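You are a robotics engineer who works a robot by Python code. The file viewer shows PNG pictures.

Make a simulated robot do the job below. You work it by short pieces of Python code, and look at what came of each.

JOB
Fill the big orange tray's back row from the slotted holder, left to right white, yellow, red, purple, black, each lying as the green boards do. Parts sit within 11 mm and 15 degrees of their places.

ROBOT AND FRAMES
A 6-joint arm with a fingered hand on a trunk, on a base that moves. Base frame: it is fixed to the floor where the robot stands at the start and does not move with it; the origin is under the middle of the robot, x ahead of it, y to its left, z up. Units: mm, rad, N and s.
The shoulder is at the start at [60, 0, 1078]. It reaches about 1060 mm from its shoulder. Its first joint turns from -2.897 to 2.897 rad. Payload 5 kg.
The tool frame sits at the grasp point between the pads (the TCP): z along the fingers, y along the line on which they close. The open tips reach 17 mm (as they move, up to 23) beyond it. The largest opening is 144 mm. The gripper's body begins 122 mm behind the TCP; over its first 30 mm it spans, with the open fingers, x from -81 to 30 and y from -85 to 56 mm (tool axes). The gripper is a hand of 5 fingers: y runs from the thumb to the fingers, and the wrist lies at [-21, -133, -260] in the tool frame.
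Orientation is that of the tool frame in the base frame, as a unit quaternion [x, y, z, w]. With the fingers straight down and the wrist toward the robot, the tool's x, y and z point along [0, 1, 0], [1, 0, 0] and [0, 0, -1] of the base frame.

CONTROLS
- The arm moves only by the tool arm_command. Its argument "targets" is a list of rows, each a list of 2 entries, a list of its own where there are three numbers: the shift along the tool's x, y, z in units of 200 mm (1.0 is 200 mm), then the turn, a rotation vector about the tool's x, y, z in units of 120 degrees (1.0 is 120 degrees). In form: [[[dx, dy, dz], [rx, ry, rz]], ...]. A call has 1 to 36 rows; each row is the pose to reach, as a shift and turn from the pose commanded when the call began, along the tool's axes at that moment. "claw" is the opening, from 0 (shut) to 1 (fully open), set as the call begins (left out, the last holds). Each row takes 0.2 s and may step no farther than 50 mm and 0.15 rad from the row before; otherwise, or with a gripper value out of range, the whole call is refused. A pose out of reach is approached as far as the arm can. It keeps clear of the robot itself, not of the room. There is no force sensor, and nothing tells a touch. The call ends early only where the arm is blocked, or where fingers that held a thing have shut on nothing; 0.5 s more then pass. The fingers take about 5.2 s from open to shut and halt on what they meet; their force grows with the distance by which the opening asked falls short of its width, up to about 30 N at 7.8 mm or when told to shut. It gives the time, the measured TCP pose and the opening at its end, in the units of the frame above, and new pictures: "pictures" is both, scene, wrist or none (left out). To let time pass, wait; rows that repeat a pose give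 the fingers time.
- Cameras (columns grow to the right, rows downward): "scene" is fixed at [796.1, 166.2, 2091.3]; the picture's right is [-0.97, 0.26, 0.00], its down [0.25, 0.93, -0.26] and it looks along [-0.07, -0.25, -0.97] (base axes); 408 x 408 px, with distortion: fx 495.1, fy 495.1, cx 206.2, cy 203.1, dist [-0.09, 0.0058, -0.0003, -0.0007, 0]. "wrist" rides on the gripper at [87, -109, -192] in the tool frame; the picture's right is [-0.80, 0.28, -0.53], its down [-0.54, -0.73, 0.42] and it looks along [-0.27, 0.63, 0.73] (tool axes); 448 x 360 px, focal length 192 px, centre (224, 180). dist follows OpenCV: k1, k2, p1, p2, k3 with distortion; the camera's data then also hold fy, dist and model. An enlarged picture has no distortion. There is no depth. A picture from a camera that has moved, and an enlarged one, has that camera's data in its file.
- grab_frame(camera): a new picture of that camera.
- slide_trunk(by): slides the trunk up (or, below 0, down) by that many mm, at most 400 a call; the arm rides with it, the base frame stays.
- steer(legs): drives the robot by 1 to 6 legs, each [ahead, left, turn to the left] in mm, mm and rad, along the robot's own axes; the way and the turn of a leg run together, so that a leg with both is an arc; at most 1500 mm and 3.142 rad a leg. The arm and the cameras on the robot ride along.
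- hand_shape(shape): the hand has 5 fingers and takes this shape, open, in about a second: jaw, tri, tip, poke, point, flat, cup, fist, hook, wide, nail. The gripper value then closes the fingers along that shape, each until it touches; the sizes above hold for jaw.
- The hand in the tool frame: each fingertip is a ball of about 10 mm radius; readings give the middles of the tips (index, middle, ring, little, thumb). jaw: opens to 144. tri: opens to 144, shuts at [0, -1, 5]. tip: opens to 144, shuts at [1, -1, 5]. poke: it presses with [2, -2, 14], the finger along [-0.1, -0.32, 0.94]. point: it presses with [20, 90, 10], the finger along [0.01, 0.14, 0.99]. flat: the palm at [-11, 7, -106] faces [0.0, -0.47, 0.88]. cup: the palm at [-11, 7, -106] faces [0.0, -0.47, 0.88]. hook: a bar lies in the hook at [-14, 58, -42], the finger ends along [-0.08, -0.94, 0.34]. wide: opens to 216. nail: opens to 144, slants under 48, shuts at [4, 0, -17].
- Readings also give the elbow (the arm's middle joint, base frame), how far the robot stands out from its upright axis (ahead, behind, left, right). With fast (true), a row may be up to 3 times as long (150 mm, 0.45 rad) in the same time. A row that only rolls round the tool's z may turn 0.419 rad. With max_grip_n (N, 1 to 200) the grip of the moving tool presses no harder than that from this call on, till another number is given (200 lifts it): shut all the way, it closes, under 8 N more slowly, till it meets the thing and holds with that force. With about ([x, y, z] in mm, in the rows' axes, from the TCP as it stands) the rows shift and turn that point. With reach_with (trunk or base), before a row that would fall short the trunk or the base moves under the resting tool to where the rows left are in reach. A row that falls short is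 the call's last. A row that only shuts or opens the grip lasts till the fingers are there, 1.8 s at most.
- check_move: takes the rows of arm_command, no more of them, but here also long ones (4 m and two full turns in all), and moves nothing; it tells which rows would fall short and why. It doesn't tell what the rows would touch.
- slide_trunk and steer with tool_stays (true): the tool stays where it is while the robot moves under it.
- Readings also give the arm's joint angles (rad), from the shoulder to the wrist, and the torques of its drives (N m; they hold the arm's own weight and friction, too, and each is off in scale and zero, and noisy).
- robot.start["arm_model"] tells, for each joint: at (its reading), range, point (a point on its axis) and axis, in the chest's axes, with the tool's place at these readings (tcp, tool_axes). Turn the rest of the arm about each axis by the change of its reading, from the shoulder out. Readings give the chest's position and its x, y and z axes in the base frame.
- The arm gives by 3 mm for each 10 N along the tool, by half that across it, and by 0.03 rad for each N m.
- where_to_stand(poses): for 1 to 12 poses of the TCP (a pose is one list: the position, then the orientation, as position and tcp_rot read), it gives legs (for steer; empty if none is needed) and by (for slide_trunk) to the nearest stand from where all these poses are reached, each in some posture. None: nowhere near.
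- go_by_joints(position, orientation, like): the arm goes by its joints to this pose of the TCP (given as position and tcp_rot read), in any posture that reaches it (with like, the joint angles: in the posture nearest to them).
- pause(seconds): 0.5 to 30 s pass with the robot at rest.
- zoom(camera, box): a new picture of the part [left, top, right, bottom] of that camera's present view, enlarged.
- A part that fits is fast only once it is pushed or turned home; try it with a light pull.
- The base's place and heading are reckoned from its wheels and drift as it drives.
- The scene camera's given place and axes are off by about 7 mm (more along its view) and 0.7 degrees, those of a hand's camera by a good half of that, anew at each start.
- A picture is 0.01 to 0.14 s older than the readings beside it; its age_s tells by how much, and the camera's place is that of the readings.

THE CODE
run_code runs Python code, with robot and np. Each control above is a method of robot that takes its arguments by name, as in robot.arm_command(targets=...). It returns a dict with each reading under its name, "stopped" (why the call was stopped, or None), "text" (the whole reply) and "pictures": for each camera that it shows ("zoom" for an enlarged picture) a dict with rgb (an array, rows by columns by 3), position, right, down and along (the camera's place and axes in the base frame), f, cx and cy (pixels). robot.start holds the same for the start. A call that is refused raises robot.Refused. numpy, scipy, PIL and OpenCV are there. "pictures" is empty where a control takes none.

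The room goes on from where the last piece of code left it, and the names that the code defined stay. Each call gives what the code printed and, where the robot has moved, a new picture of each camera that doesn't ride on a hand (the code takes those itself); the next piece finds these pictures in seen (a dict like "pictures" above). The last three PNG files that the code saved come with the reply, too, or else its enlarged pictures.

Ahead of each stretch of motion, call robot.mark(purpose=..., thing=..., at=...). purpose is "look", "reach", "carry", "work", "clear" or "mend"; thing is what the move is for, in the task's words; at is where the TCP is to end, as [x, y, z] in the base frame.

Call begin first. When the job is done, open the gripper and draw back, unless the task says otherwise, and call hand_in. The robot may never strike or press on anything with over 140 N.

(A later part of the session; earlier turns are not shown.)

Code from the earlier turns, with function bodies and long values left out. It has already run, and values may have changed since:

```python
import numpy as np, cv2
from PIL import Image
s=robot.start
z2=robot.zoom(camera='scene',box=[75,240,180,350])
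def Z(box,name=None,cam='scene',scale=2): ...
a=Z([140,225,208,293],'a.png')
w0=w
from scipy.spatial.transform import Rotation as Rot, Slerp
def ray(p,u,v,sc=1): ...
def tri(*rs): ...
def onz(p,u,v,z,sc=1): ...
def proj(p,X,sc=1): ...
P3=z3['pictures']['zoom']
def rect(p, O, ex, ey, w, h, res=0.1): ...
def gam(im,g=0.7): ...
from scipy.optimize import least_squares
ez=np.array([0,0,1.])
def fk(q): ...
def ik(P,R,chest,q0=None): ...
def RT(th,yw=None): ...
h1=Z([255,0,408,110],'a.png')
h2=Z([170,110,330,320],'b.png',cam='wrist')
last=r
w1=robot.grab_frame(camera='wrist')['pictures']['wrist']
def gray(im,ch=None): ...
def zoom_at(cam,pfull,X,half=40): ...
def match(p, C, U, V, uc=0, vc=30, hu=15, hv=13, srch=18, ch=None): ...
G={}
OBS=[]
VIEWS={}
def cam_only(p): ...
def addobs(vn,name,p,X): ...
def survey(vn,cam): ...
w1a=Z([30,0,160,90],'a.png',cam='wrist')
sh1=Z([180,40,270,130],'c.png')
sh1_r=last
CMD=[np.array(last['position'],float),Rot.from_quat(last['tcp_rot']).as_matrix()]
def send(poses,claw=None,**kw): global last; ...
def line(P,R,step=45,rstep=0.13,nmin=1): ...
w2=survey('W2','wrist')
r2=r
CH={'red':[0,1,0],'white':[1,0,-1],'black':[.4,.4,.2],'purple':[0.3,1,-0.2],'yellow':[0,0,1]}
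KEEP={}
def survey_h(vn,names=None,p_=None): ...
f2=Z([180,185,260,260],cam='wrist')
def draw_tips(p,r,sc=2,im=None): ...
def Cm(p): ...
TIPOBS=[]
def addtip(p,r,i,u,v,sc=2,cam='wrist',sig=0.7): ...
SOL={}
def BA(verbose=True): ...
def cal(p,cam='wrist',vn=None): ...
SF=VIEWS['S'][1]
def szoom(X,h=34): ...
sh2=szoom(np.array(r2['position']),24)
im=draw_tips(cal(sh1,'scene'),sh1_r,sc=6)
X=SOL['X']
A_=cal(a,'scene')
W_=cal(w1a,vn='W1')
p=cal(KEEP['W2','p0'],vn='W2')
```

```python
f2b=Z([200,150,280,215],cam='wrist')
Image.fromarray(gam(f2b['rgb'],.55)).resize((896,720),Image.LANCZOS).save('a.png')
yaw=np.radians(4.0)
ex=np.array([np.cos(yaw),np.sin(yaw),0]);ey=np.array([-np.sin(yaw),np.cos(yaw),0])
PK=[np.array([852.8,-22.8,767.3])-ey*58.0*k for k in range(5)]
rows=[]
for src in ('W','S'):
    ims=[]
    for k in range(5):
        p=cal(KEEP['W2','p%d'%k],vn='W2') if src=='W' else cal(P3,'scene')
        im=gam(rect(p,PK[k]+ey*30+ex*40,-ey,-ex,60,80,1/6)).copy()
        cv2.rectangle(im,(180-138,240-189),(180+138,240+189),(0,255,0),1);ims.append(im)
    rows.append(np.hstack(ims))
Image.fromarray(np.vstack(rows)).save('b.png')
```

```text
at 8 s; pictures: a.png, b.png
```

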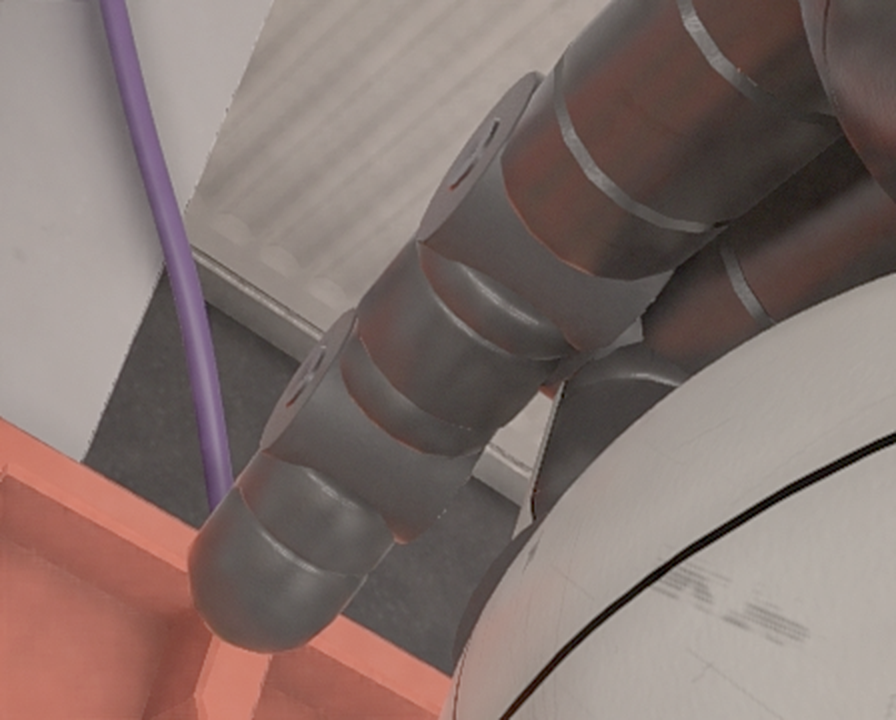

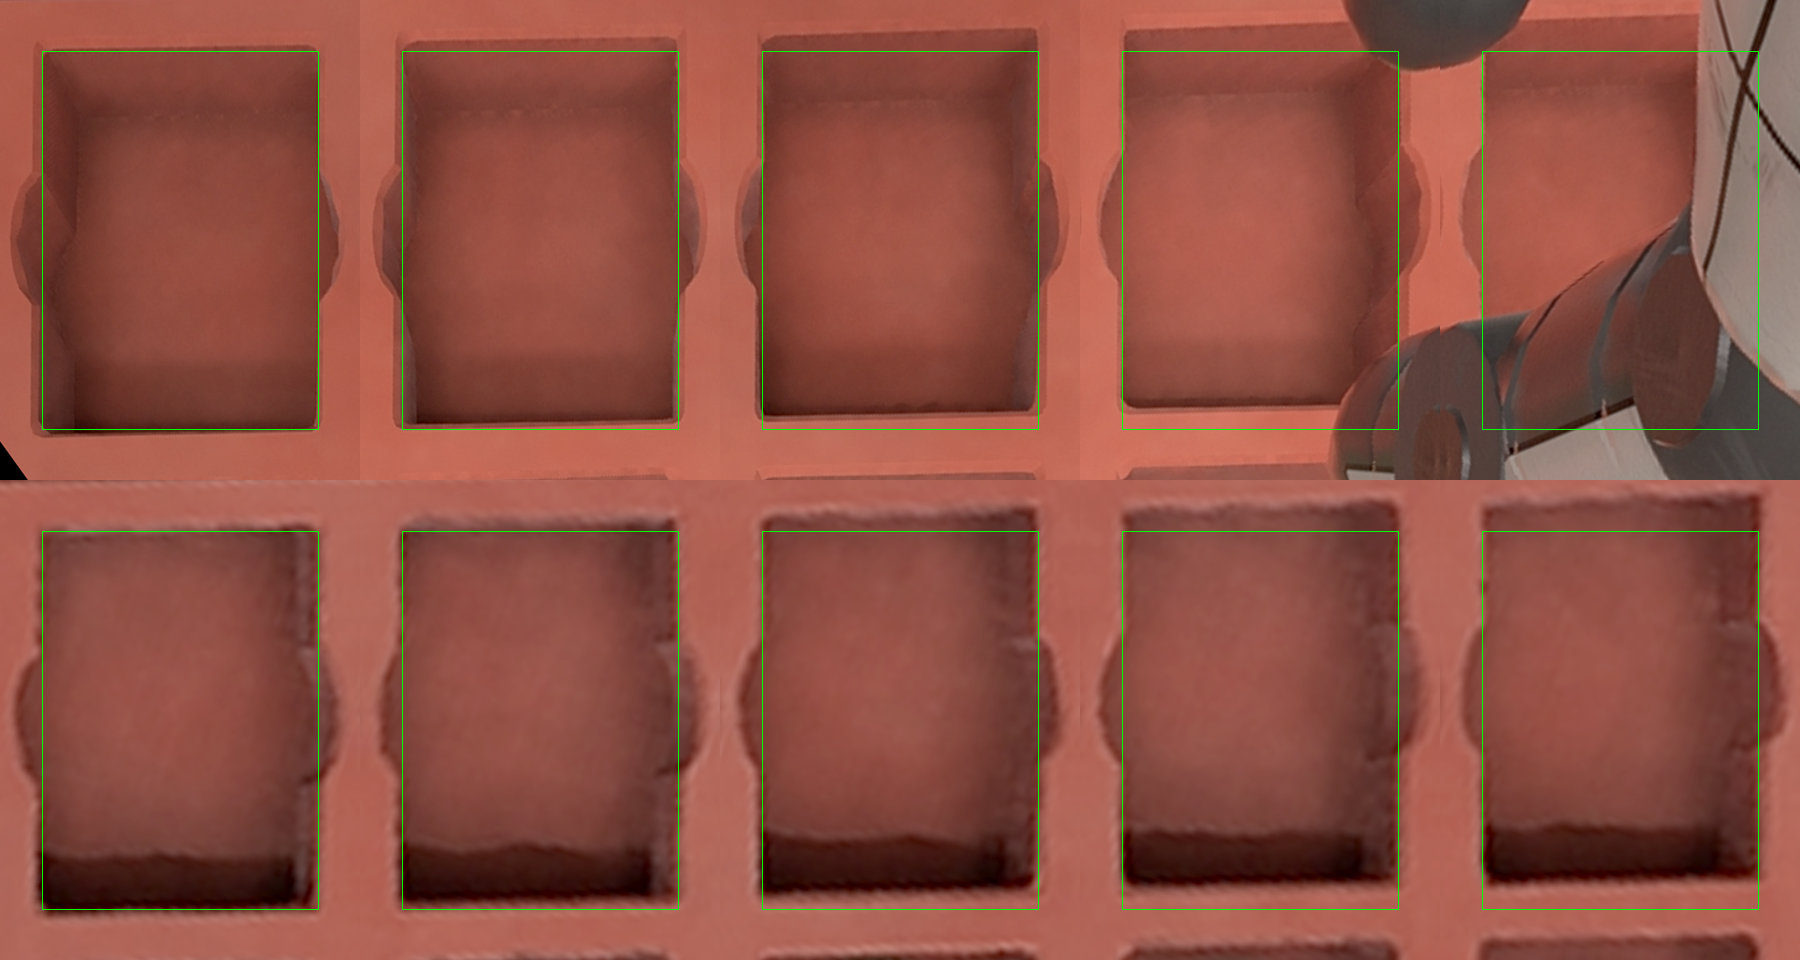

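```python
R2=Rot.from_quat(r2['tcp_rot']).as_matrix()
for n,ws,ss in [('DIP',(308,375),(162,544)),('PIP',(477,155),(75,530))]:
    Xj,e=tri(ray(cal(f2b,vn='W2'),*ws,2),ray(cal(sh2,'scene'),*ss,2));print(n,R2.T@(Xj-r2['position']),e)
yawT=np.radians(5.33);yawH=np.radians(3.92)
def axes(y): return np.array([np.cos(y),np.sin(y),0]),np.array([-np.sin(y),np.cos(y),0])
tx,ty=axes(yawT);hx,hy=axes(yawH)
PK=[np.array([852.9,-22.8,767.3])-ty*58.0*k for k in range(5)]
PKrel=[p-SOL['X']['C2'] for p in PK]
PIN=np.array([0.7,-1.0,5.2])   # pinch point in the tool frame
Rg=RT(-5,yawH)
def grasp_pose(n,v=39):
    X=SOL['X'];k={'red':-2,'white':-1,'black':0,'purple':1,'yellow':2}[n]
    B=X[n+'_t'] if n+'_t' in X else X['black_t']+hy*54.25*k
    return B+ez*(v-43)+hx*1.0-Rg@PIN
Pg=grasp_pose('white');print(Pg)
robot.mark(purpose='reach',thing='white board',at=list(map(float,Pg)))
r=send(line(Pg+[2.5,0.5,35],Rg,step=35));r3=r
w3=survey('W3','wrist');i3=survey_h('W3')
Image.fromarray(w3['rgb']).resize((896,720),Image.LANCZOS).save('w.png')
Image.fromarray(i3).save('a.png')
BA()
sh3=szoom(np.array(r['position']),24)
Image.fromarray(draw_tips(cal(sh3,'scene'),r)).save('b.png')
```

```text
DIP [ 12.01  38.57 -10.3 ] [0.0, 0.0]
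PIP [ 16.23  48.61 -44.73] [0.0, 0.0]
[970.6  -43.34 786.99]
t 9.5 stopped None pos [975.2, -41.9, 819.9] err [ 2.1   0.94 -2.09] rot err deg [-0.17  0.13 -0.03] open 34.2 tips [3.9, 25.2, 5.3] [0.4, -27.0, 4.0]
   q [0.061, 0.426, 0.0, 1.759, 0.29, 0.279, -0.52] tau [0.14, -30.0, -1.72, -16.34, -0.01, -1.61, 0.25]
W3 []
W3 [('red', 0.06), ('white', 0.75), ('black', 0.97), ('purple', 0.97), ('yellow', 0.96)]
wrist [ 0.71  5.64 -4.28] [-0.27 -0.    0.01] sd [0.7  0.81 1.45] [0.1  0.1  0.09]
scene [5.33 2.1  1.88] [ 0.12  0.27 -0.22] rms 0.023983039213867553 tips [ 0.07  0.52  1.39 -0.76  0.95  0.52 -0.59 -0.3 ]
W1 [0.14 0.22 0.08] [ 0.02 -0.04  0.02]
W2 [-0.44 -0.27 -0.43] [-0.01  0.06 -0.05]
W3 [0.07 0.25 0.25] [ 0.   -0.01  0.03]
C1 [793.4  -26.78 749.  ] [0.63 0.67 1.53]
C2 [798.66 -84.58 749.02] [0.6  0.65 1.52]
C3 [ 803.96 -142.62  749.04] [0.59 0.64 1.52]
C4 [ 807.23 -200.38  749.01] [0.59 0.65 1.52]
C5 [ 809.45 -258.33  749.03] [0.62 0.68 1.53]
black [965.12  10.46 772.08] [0.86 0.74 1.65]
black_t [965.14  10.47 785.03] [0.86 0.74 1.64]
purple [961.38  64.47 772.08] [0.95 0.8  1.7 ]
purple_t [961.4   64.47 785.05] [0.96 0.8  1.69]
red [972.5  -97.55 772.17] [0.83 0.71 1.63]
red_t [972.53 -97.53 785.1 ] [0.84 0.71 1.62]
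white [968.95 -43.6  771.97] [0.8  0.72 1.62]
white_t [968.83 -43.55 785.05] [0.8  0.71 1.61]
yellow [957.73 118.53 771.97] [1.14 0.97 1.9 ]
yellow_t [957.74 118.52 784.96] [1.15 0.98 1.89]
at 9 s; pictures: scene, w.png, a.png, b.png
```

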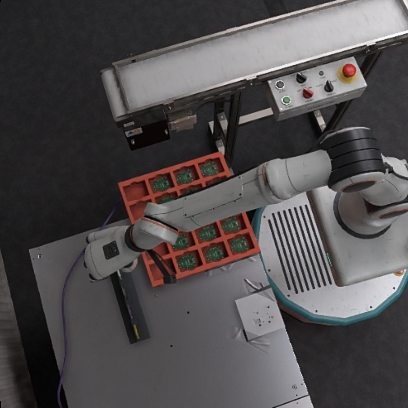

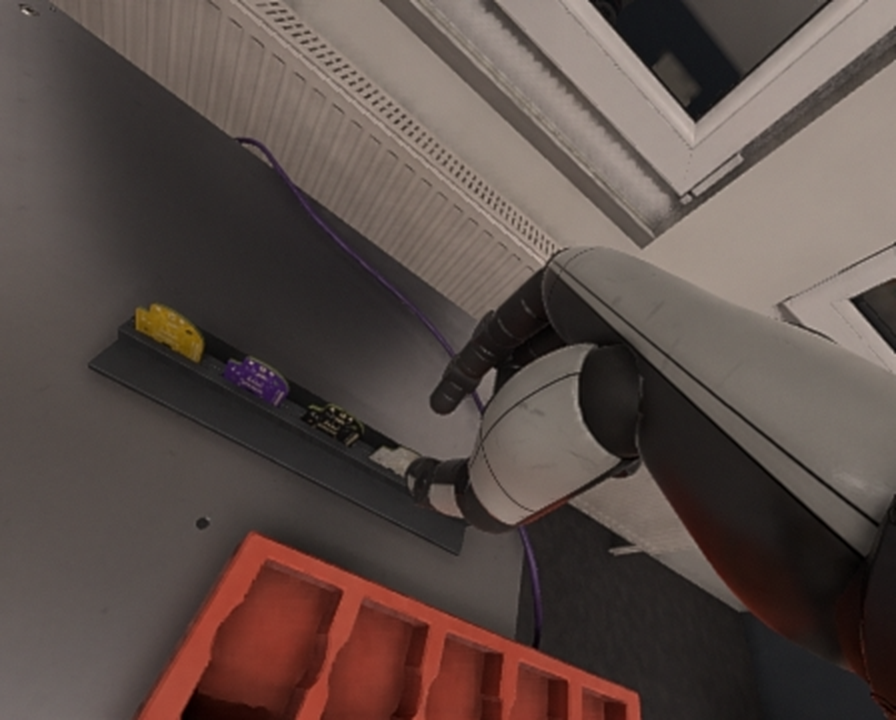

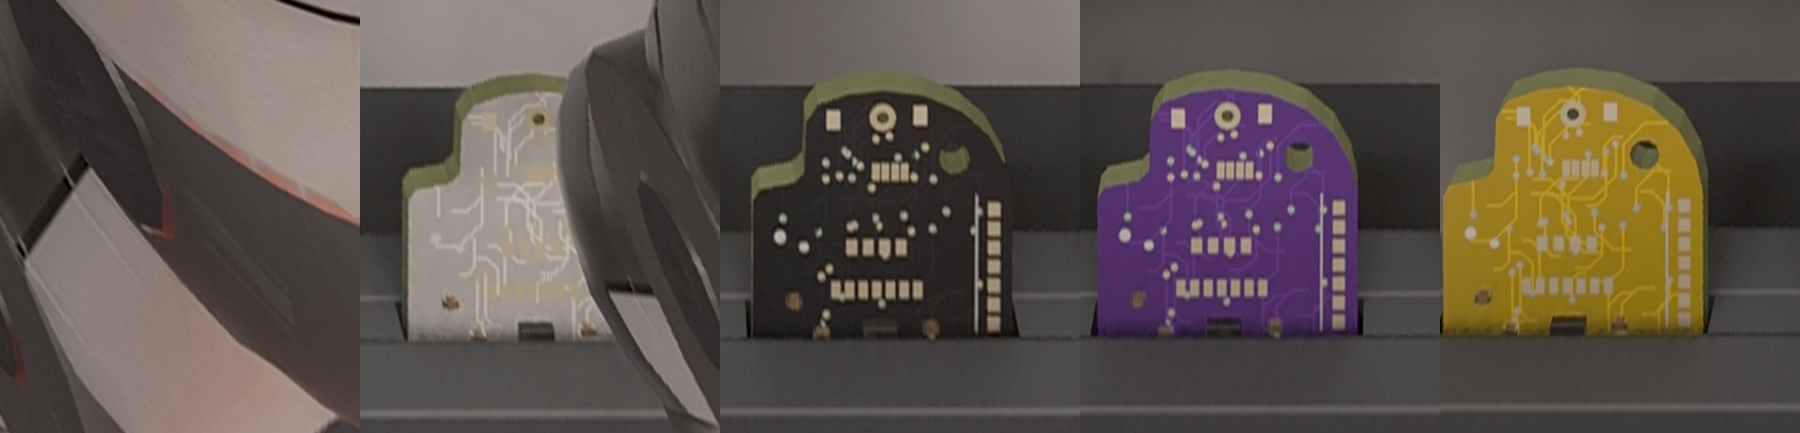

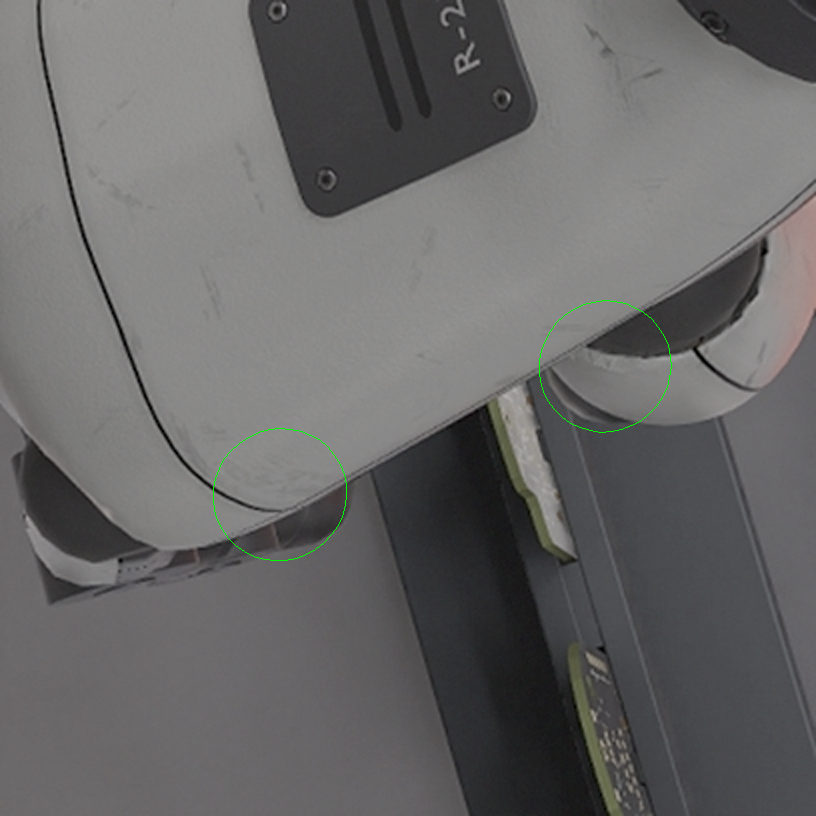

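```python
OBS[:]=[o for o in OBS if not(o[0]=='W3' and o[1].startswith('white'))]
Pg=grasp_pose('white');print(Pg)
ERR=np.array(last['position'])-CMD[0]
r=send(line(Pg-ERR,Rg,step=9),claw=0.11);r4=r
print('off',np.array(r['position'])-Pg)
def look(vn):
    pf=robot.grab_frame(camera='wrist')['pictures']['wrist'];VIEWS[vn]=('wrist',pf);return pf
w4=look('W4');survey_h('W4',['black','purple','yellow']);BA(False)
f4=Z([175,190,255,255],cam='wrist');Image.fromarray(draw_tips(cal(f4),r)).save('a.png')
sh4=szoom(np.array(r['position']),24);Image.fromarray(draw_tips(cal(sh4,'scene'),r)).save('b.png')
print('off',np.array(r['position'])-grasp_pose('white'))
```

```text
[970.42 -44.14 786.31]
t 10.7 stopped None pos [967.7, -42.4, 788.4] err [-0.61  2.68 -0.  ] rot err deg [ 0.01 -0.19 -0.19] open 27.0 tips [17.6, 4.4, 0.3] [0.8, -2.2, -0.6]
   q [0.065, 0.461, 0.0, 1.801, 0.494, 0.199, -0.684] tau [1.59, -29.7, -1.94, -15.96, -0.16, -1.92, 0.01]
off [-2.72  1.74  2.09]
W4 [('black', 0.98), ('purple', 0.98), ('yellow', 0.96)]
wrist [ 0.16  4.89 -5.05] [-0.38  0.11  0.12] sd [0.72 0.84 1.54] [0.11 0.11 0.1 ]
scene [5.58 3.56 1.57] [ 0.17  0.26 -0.04] rms 0.40218017614053336 tips [ 0.18  0.7   1.62 -0.72  1.05  0.79 -0.64 -0.38]
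W1 [0.05 0.29 0.06] [ 0.04 -0.02  0.03]
W2 [-0.07 -0.44 -0.74] [-0.06  0.04 -0.05]
W3 [ 1.07 -0.53 -0.59] [-0.1  -0.02  0.07]
W4 [-1.97  1.86  2.83] [ 0.19  0.01 -0.04]
off [-3.34  2.21  1.91]
at 12 s; pictures: scene, a.png, b.png
```

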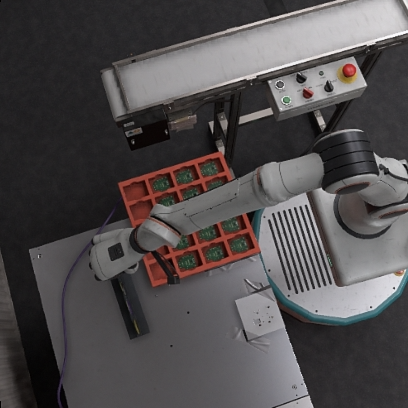

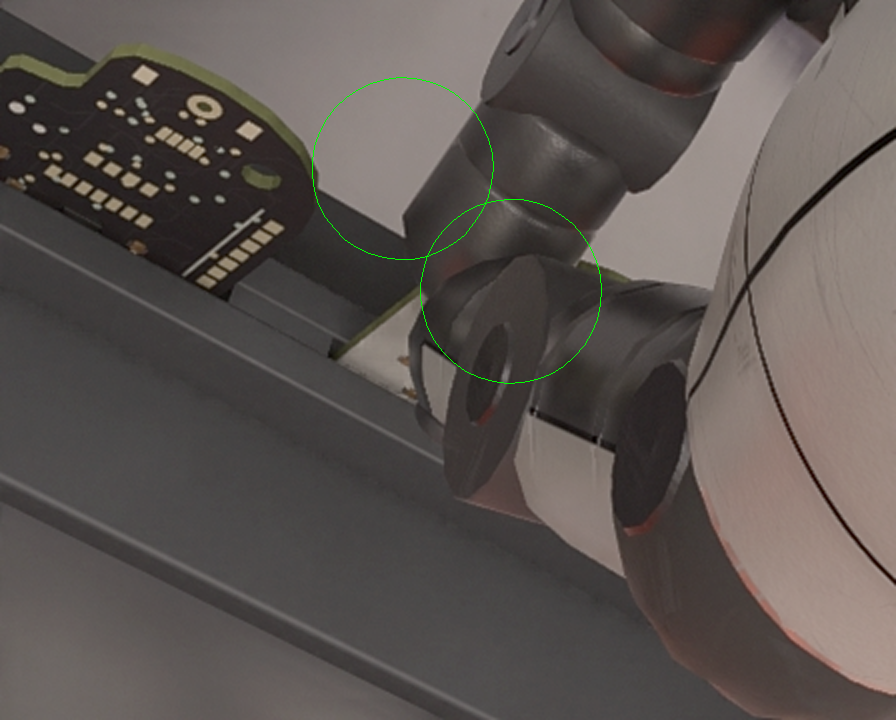

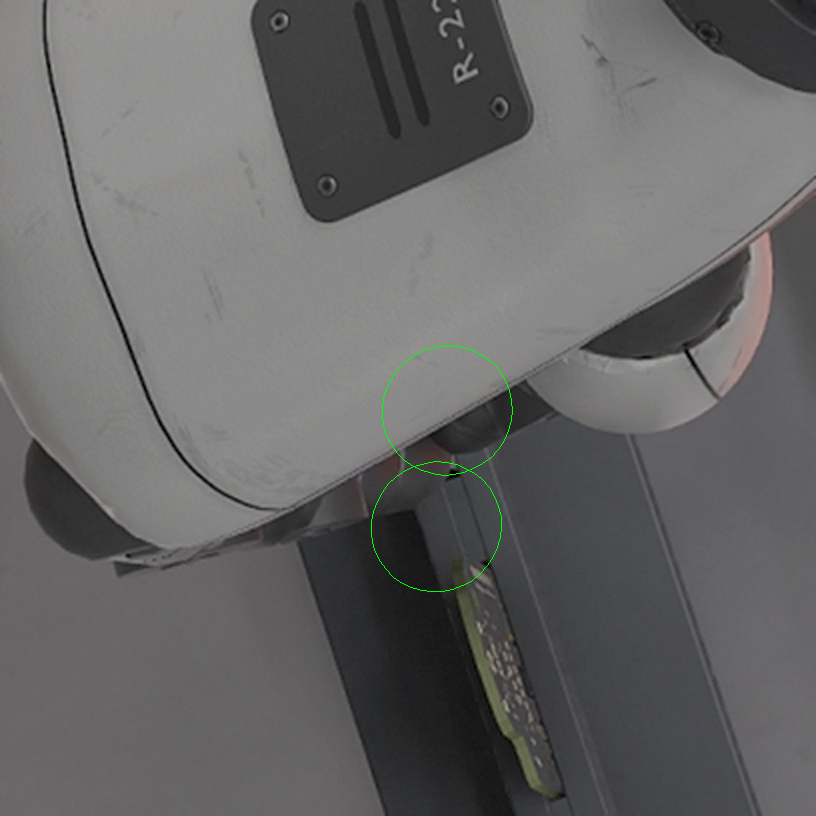

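```python
OBS[:]=[o for o in OBS if o[0]!='W4'];BA(False)
print(r4['text'])
g=robot.grab_frame(camera='wrist');print(g['text']);print({k:v for k,v in g.items() if k not in('pictures','text')})
Image.fromarray(g['pictures']['wrist']['rgb']).resize((896,720),Image.LANCZOS).save('w.png')
n2=Z([75,240,180,350]);o2=z2['pictures']['zoom']
Image.fromarray(gam(np.hstack([o2['rgb'],n2['rgb']]))).resize((1632,816),Image.LANCZOS).save('a.png')
f5=Z([175,190,255,255],cam='wrist');Image.fromarray(gam(f5['rgb'])).resize((896,720),Image.LANCZOS).save('b.png')
```

```text
wrist [ 0.71  5.62 -4.36] [-0.27 -0.    0.02] sd [0.7  0.81 1.45] [0.1  0.1  0.09]
scene [5.36 2.11 1.71] [ 0.12  0.27 -0.22] rms 0.023123129838603852 tips [ 0.04  0.51  1.39 -0.78  0.96  0.51 -0.6  -0.31]
W1 [0.14 0.2  0.09] [ 0.02 -0.04  0.03]
W2 [-0.41 -0.22 -0.43] [-0.02  0.06 -0.04]
W3 [0.06 0.21 0.24] [ 0.01 -0.01  0.02]
time: 10.7
position: [967.7, -42.4, 788.4]
tcp_rot: [0.683, 0.729, 0.033, 0.031]
opening: 27.0
shape: tip
fingertips: [[17.6, 4.4, 0.3], [-16.8, -4.8, -73.6], [-34.4, -10.1, -84.2], [-51.1, -11.4, -92.3], [0.8, -2.2, -0.6]]
joint angles: [0.065, 0.461, 0.0, 1.801, 0.494, 0.199, -0.684]
joint torques: [1.59, -29.7, -1.94, -15.96, -0.16, -1.92, 0.01]
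elbow: [470.6, -52.6, 1270.3]
joints allow a turn about the tool's z of: [0.0, 0.0]
trunk travel left (down, up): [-377.0, 213.0]
robot x, y, heading: [221.7, -40.4, 0.001]
stands out: [801.0, 319.0, 319.0, 319.0]
chest position: [220.2, -38.1, 967.0]
chest axes: [[1.0, -0.0023, -0.0012], [0.0023, 1.0, -0.0004], [0.0012, 0.0004, 1.0]]
taken
{'stopped': None, 'taken': ''}
at 12 s; pictures: w.png, a.png, b.png
```

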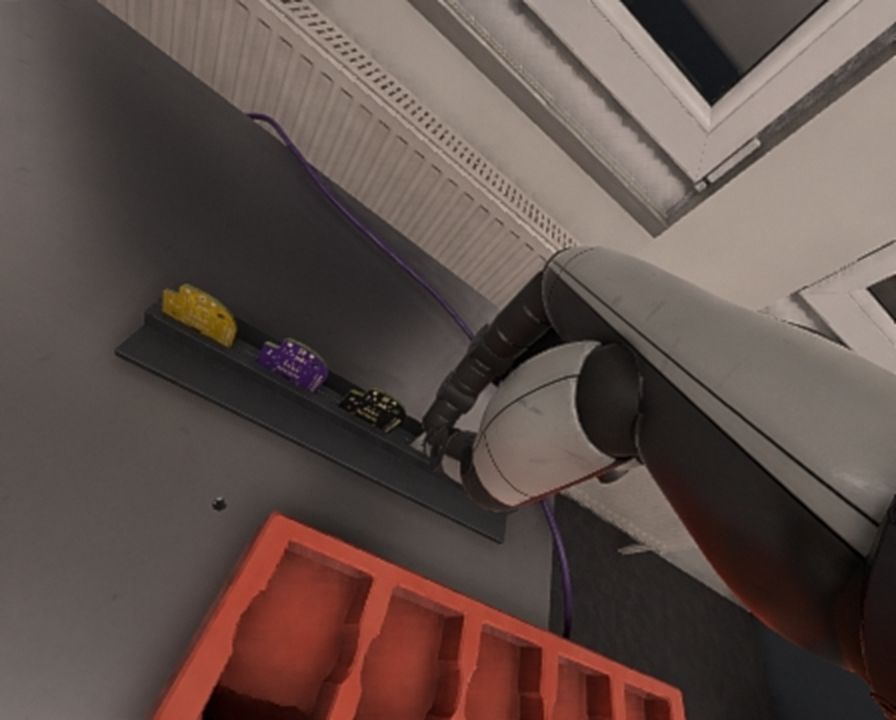

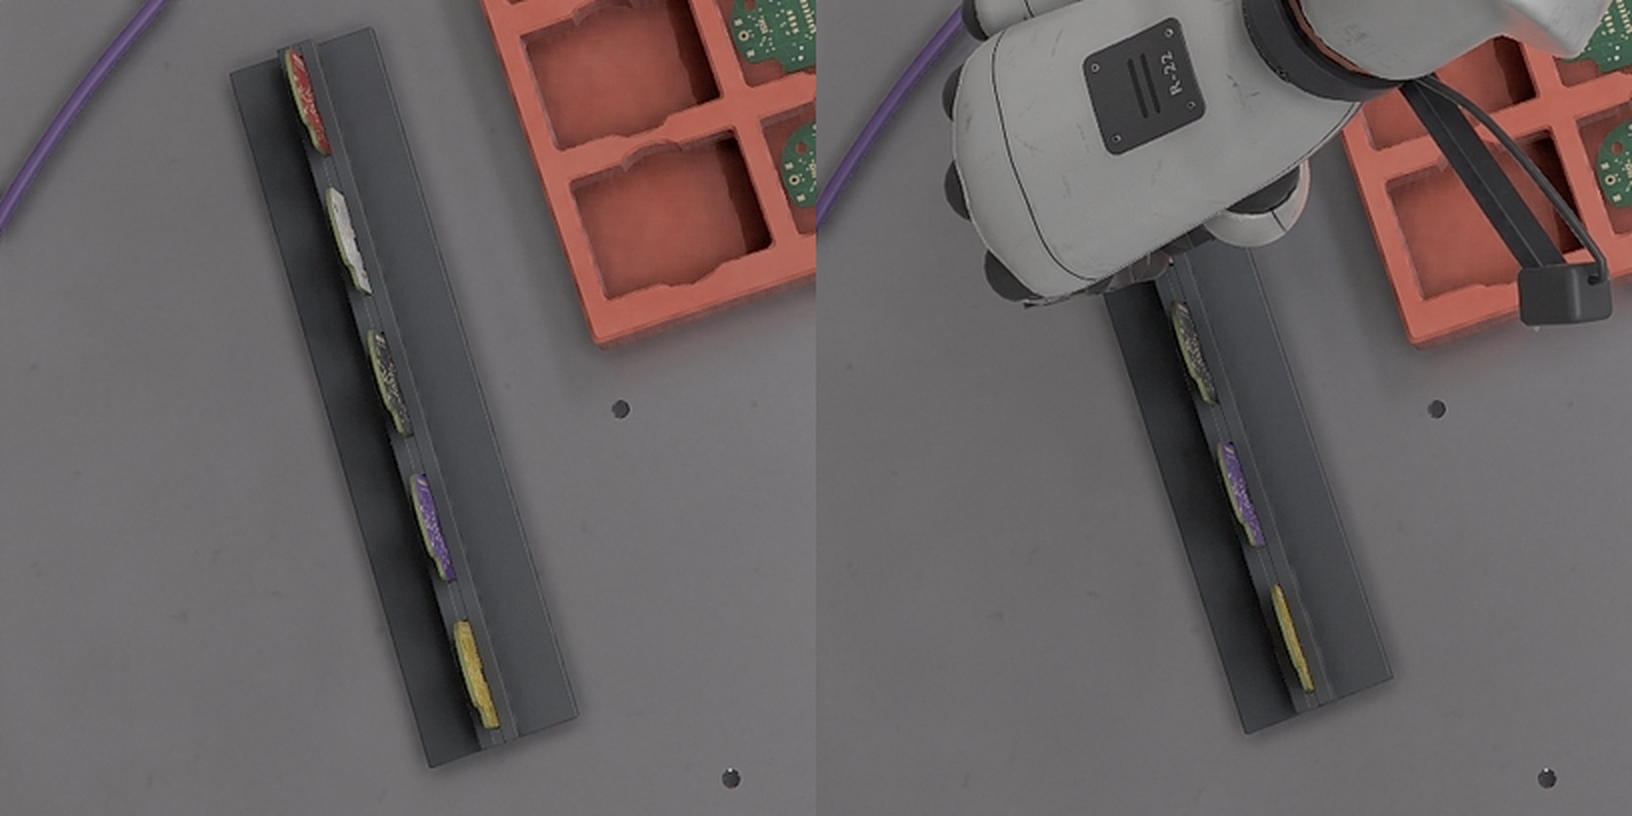

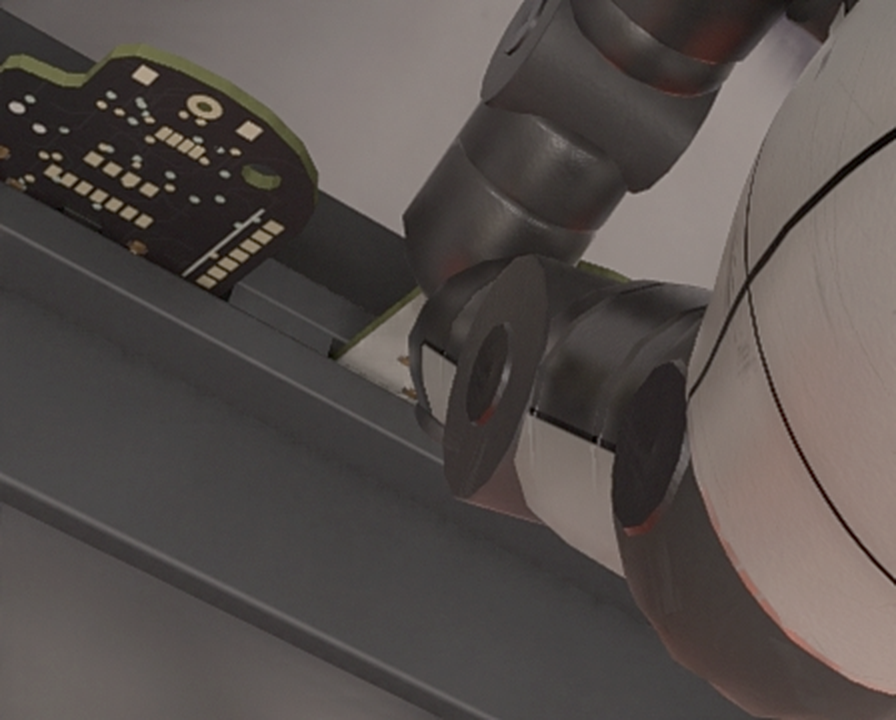

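```python
robot.mark(purpose='mend',thing='white board',at=[970,-43,815])
r=robot.pause(seconds=0.5);last=r;print(r['text'])
print(r2['fingertips'],r3['fingertips'],sep='\n')
Image.fromarray(draw_tips(cal(Z([175,190,255,255],cam='wrist')),r)).save('a.png')
```

```text
time: 12.1
position: [968.7, -46.3, 785.9]
tcp_rot: [0.683, 0.729, 0.032, 0.031]
opening: 16.2
shape: tip
fingertips: [[0.0, 21.9, 5.6], [-11.7, -5.0, -68.3], [-35.3, -9.9, -78.8], [-51.3, -10.3, -88.4], [-0.8, -18.6, 4.6]]
joint angles: [0.066, 0.464, 0.0, 1.799, 0.503, 0.199, -0.7]
joint torques: [0.52, -30.96, -1.74, -15.92, 0.06, -1.41, 0.25]
elbow: [471.8, -53.9, 1269.2]
trunk travel left (down, up): [-377.0, 213.0]
robot x, y, heading: [221.7, -40.5, -0.0]
stands out: [805.0, 319.0, 319.0, 319.0]
chest position: [221.6, -38.8, 968.1]
chest axes: [[1.0, -0.003, -0.0015], [0.003, 1.0, -0.0002], [0.0015, 0.0002, 1.0]]
[[1.0, 24.8, 6.5], [-13.0, -5.4, -66.7], [-35.7, -10.4, -78.2], [-51.7, -13.2, -87.9], [0.4, -27.0, 4.0]]
[[3.9, 25.2, 5.3], [-14.8, -4.7, -65.6], [-35.7, -10.4, -78.2], [-51.7, -13.2, -87.9], [0.4, -27.0, 4.0]]
at 12 s; pictures: scene, a.png
```

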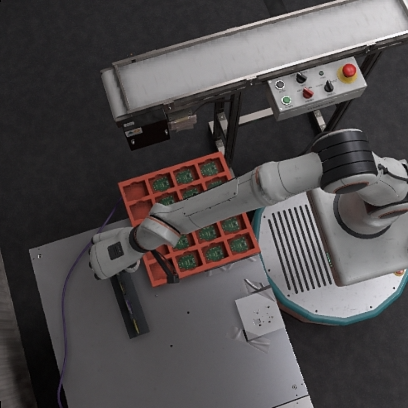

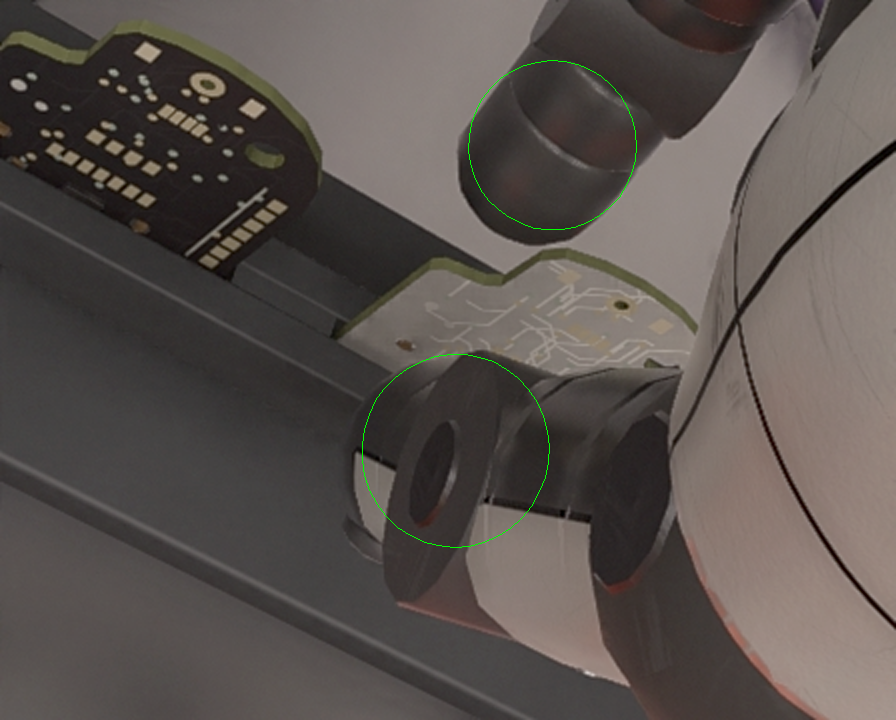

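```python
w5=look('W5')
print(w5['position'],np.array(last['position'])+Rot.from_quat(last['tcp_rot']).apply([87.5,-109,-191.7]))
X0={k:v.copy() for k,v in SOL['X'].items()}
ims=[]
for n in ['yellow','purple','black','white']:
    Xg=X0[n]+[0,-12,0]
    p=cal(zoom_at('wrist',w5,Xg,30));KEEP['W5',n]=p
    f,cc=match(p,Xg+ez*1,-hy,ez,uc=0,vc=31,hu=9,hv=14,srch=14,ch=CH[n])
    if f:
        o=[onz(p,*proj(p,f(0,v)),742.05+v) for v in (17,30,43)]
        print(n,round(cc,2),*o,'moved',o[2]-X0[n+'_t'])
    ims.append(gam(rect(p,Xg+hy*30+ez*35,-hy,-ez,60,70,0.15)))
Image.fromarray(np.hstack(ims)).save('a.png')
f5=cal(Z([175,190,255,255],cam='wrist'));Image.fromarray(draw_tips(f5,last)).save('b.png')
c5=cal(Z([95,275,163,343]),'scene');Image.fromarray(gam(c5['rgb'])).resize((816,816),Image.LANCZOS).save('c.png')
```

```text
[838.8  33.4 967.5] [837.63  33.11 967.01]
yellow 0.96 [955.29 103.07 759.05] [954.55 103.01 772.05] [953.71 102.9  785.05] moved [ -3.94 -15.55  -0.07]
purple 0.98 [961.82  49.44 759.05] [961.84  49.44 772.05] [961.85  49.45 785.05] moved [  0.54 -14.98  -0.13]
black 0.98 [967.22  -4.42 759.05] [967.23  -4.4  772.05] [967.25  -4.38 785.05] moved [  2.2  -14.83  -0.11]
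white 0.63 [973.82 -59.06 759.05] [974.37 -58.89 772.05] [975.01 -58.76 785.05] moved [  6.15 -15.25  -0.03]
at 12 s; pictures: a.png, b.png, c.png
```

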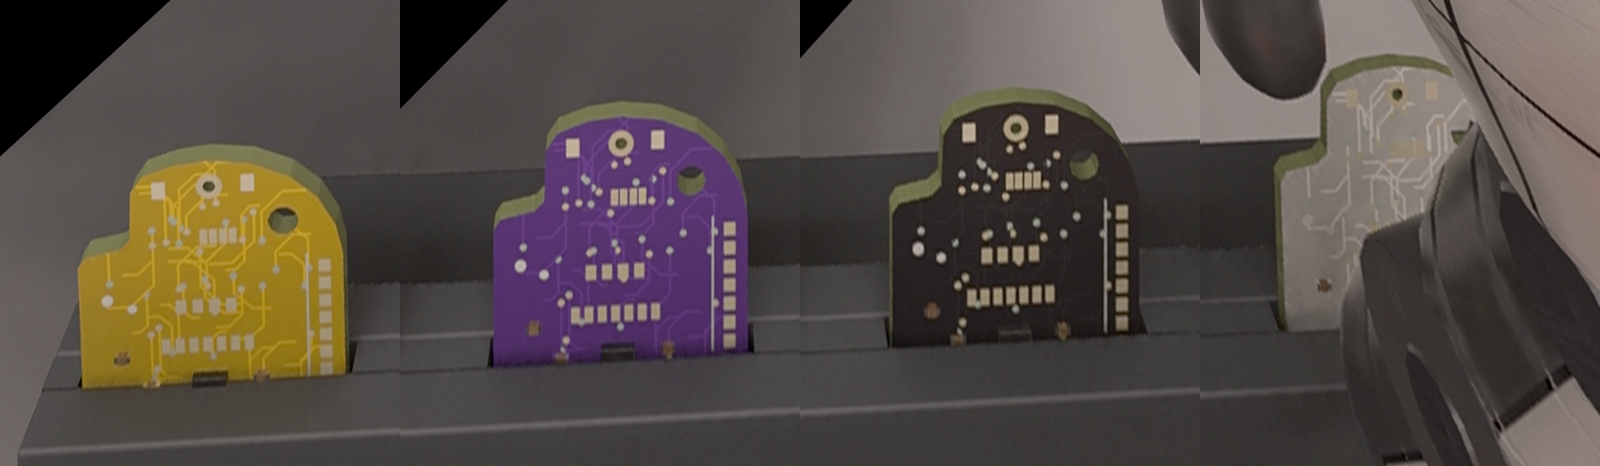

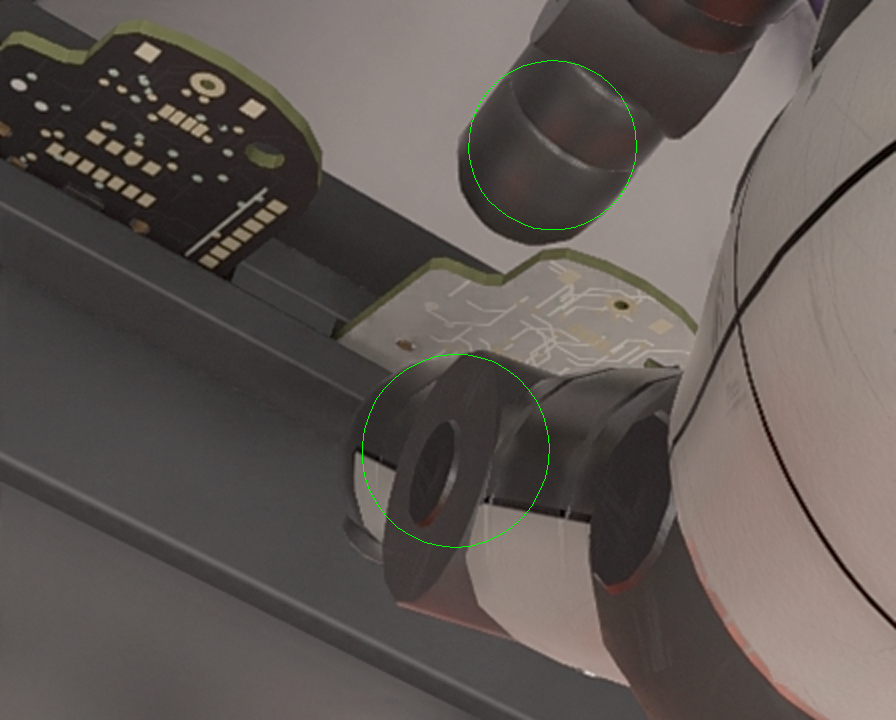

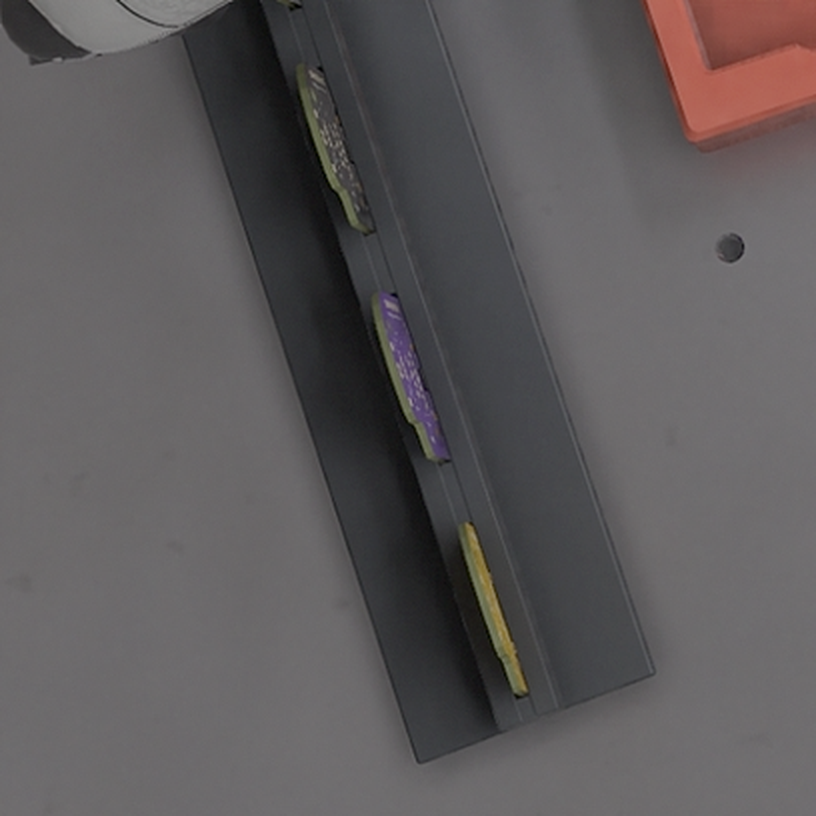

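```python
Cw=Rot.from_quat(s['tcp_rot']).as_matrix().T@Cm(w0); Cw=np.mean([Rot.from_quat(rr['tcp_rot']).as_matrix().T@Cm(ww) for rr,ww in [(s,w0),(sh1_r,w1),(r2,w2),(r3,w3)]],0)
Ow=np.mean([(Cm(ww)@Cw.T).T@(ww['position']-rr['position']) for rr,ww in [(s,w0),(sh1_r,w1),(r2,w2),(r3,w3)]],0)
print([(Cm(ww)@Cw.T).T@(ww['position']-rr['position']) for rr,ww in [(s,w0),(sh1_r,w1),(r2,w2),(r3,w3)]])
def tcp_of(p):
    R=Rot.from_matrix(Cm(p)@Cw.T).as_matrix();return p['position']-R@Ow,R
yawH=np.radians(5.73);hx,hy=axes(yawH);Rg=RT(-3,yawH)
PIN=np.array([0.5,-0.5,5.2])
BT={'yellow':np.array([954.0,102.9,781.05]),'purple':np.array([961.85,49.45,781.05]),'black':np.array([967.25,-4.4,781.05]),'white':np.array([974.8,-58.8,781.05]),'red':np.array([978.05,-111.9,781.05])}
def grasp_pose(n): return BT[n]+hx*1.0-Rg@PIN
Pg=grasp_pose('white');ERR=(tcp_of(w5)[0]+last['position'])/2-CMD[0];print(Pg,ERR)
robot.mark(purpose='mend',thing='white board',at=list(map(float,Pg)))
r=send(line(Pg-ERR,Rg,step=5),max_grip_n=7)
w6=look('W6');print('off',np.array(r['position'])-Pg,tcp_of(w6)[0]-Pg)
f6=cal(Z([175,190,255,255],cam='wrist'));Image.fromarray(draw_tips(f6,last)).save('b.png')
sh=szoom(np.array(r['position']),24);Image.fromarray(draw_tips(cal(sh,'scene'),r)).save('a.png')
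```

```text
[array([  88.04, -109.22, -191.43]), array([  87.21, -109.01, -191.54]), array([  88.15, -107.49, -191.65]), array([  86.8 , -109.94, -191.55])]
[976.07 -59.17 786.27] [ 0.81 -0.97 -2.32]
t 12.6 stopped stopped in row 1: the held thing left the tool; the commanded pose is now the measured one pos [969.5, -45.7, 787.2] err [-5.76 12.5  -1.39] rot err deg [ 0.17 -2.18 -2.  ] open 17.0 tips [0.5, 17.9, 6.3] [-0.8, -18.6, 4.6]
   q [0.068, 0.463, 0.0, 1.798, 0.501, 0.201, -0.696] tau [0.4, -29.71, -1.85, -16.19, 0.08, -1.31, 0.17]
off [-6.57 13.47  0.93] [-6.24 13.07  0.49]
at 13 s; pictures: scene, b.png, a.png
```

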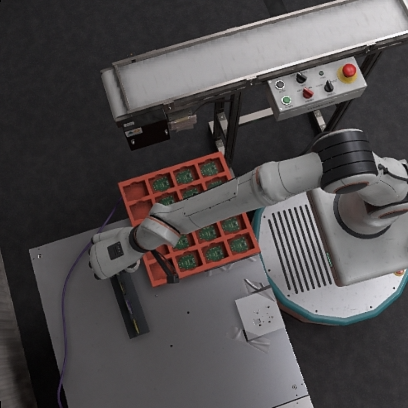

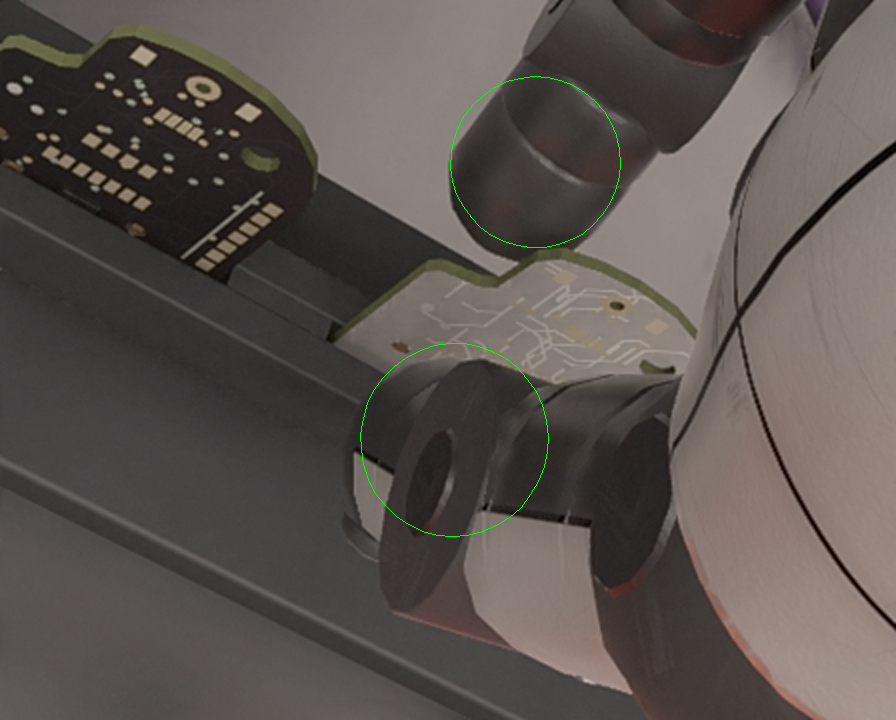

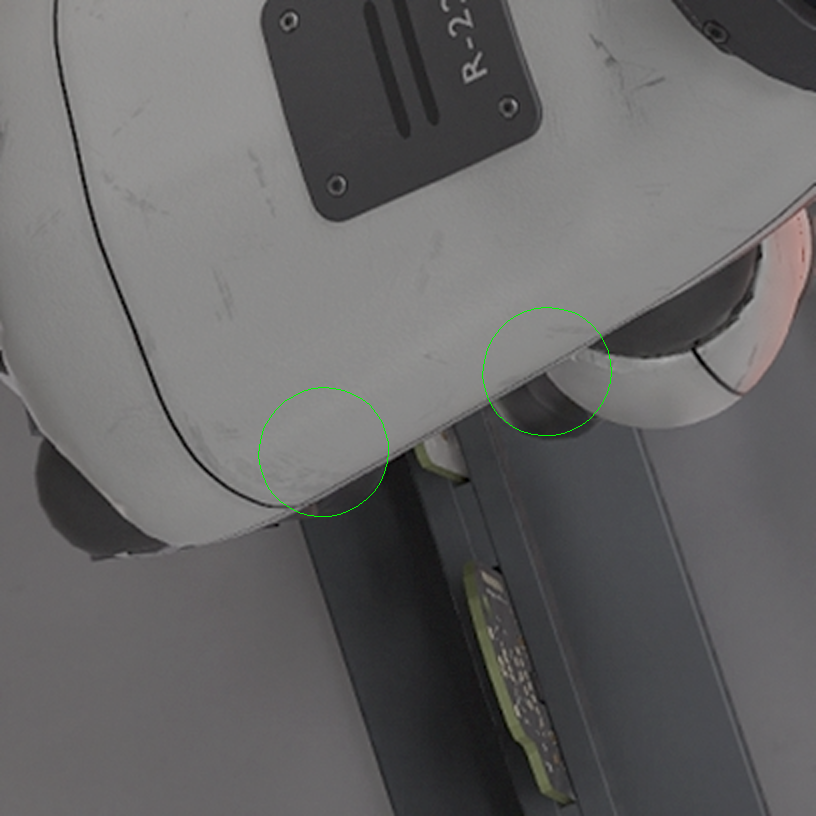

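```python
CMD[0],CMD[1]=tcp_of(w6)
r=send(line(Pg,Rg,step=5),max_grip_n=7)
w6=look('W6');print('off',np.array(r['position'])-Pg,tcp_of(w6)[0]-Pg)
f6=cal(Z([175,190,255,255],cam='wrist'));Image.fromarray(draw_tips(f6,last)).save('b.png')
sh=szoom(np.array(r['position']),24);Image.fromarray(draw_tips(cal(sh,'scene'),r)).save('a.png')
def stand(n,pf):
    Xg=BT[n]-ez*9
    p=cal(zoom_at('wrist',pf,Xg,30))
    f,cc=match(p,Xg+ez*1,-hy,ez,uc=0,vc=31,hu=9,hv=14,srch=10,ch=CH[n])
    if f is None: print(n,'not seen');return None
    o=[onz(p,*proj(p,f(0,v)),742.05+v) for v in (17,39)]
    print(n,round(cc,2),*o,'vs stored',o[1]-BT[n]);return o[1] if cc>.75 else None
for n in ['purple','black']: stand(n,w6)
```

```text
t 13.5 stopped None pos [977.6, -59.1, 788.0] err [1.53 0.07 1.73] rot err deg [ 0.18 -0.07 -0.05] open 16.1 tips [0.5, 17.9, 6.3] [-0.8, -18.6, 4.6]
   q [0.098, 0.499, 0.0, 1.728, 0.456, 0.298, -0.742] tau [0.3, -31.78, -1.93, -15.87, 0.32, -1.37, 0.19]
off [1.53 0.07 1.73] [0.24 0.23 0.72]
purple 0.98 [961.96  49.29 759.05] [962.    49.32 781.05] vs stored [ 0.15 -0.13  0.  ]
black 0.97 [967.37  -4.74 759.05] [967.42  -4.7  781.05] vs stored [ 0.17 -0.3   0.  ]
at 14 s; pictures: scene, b.png, a.png
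```

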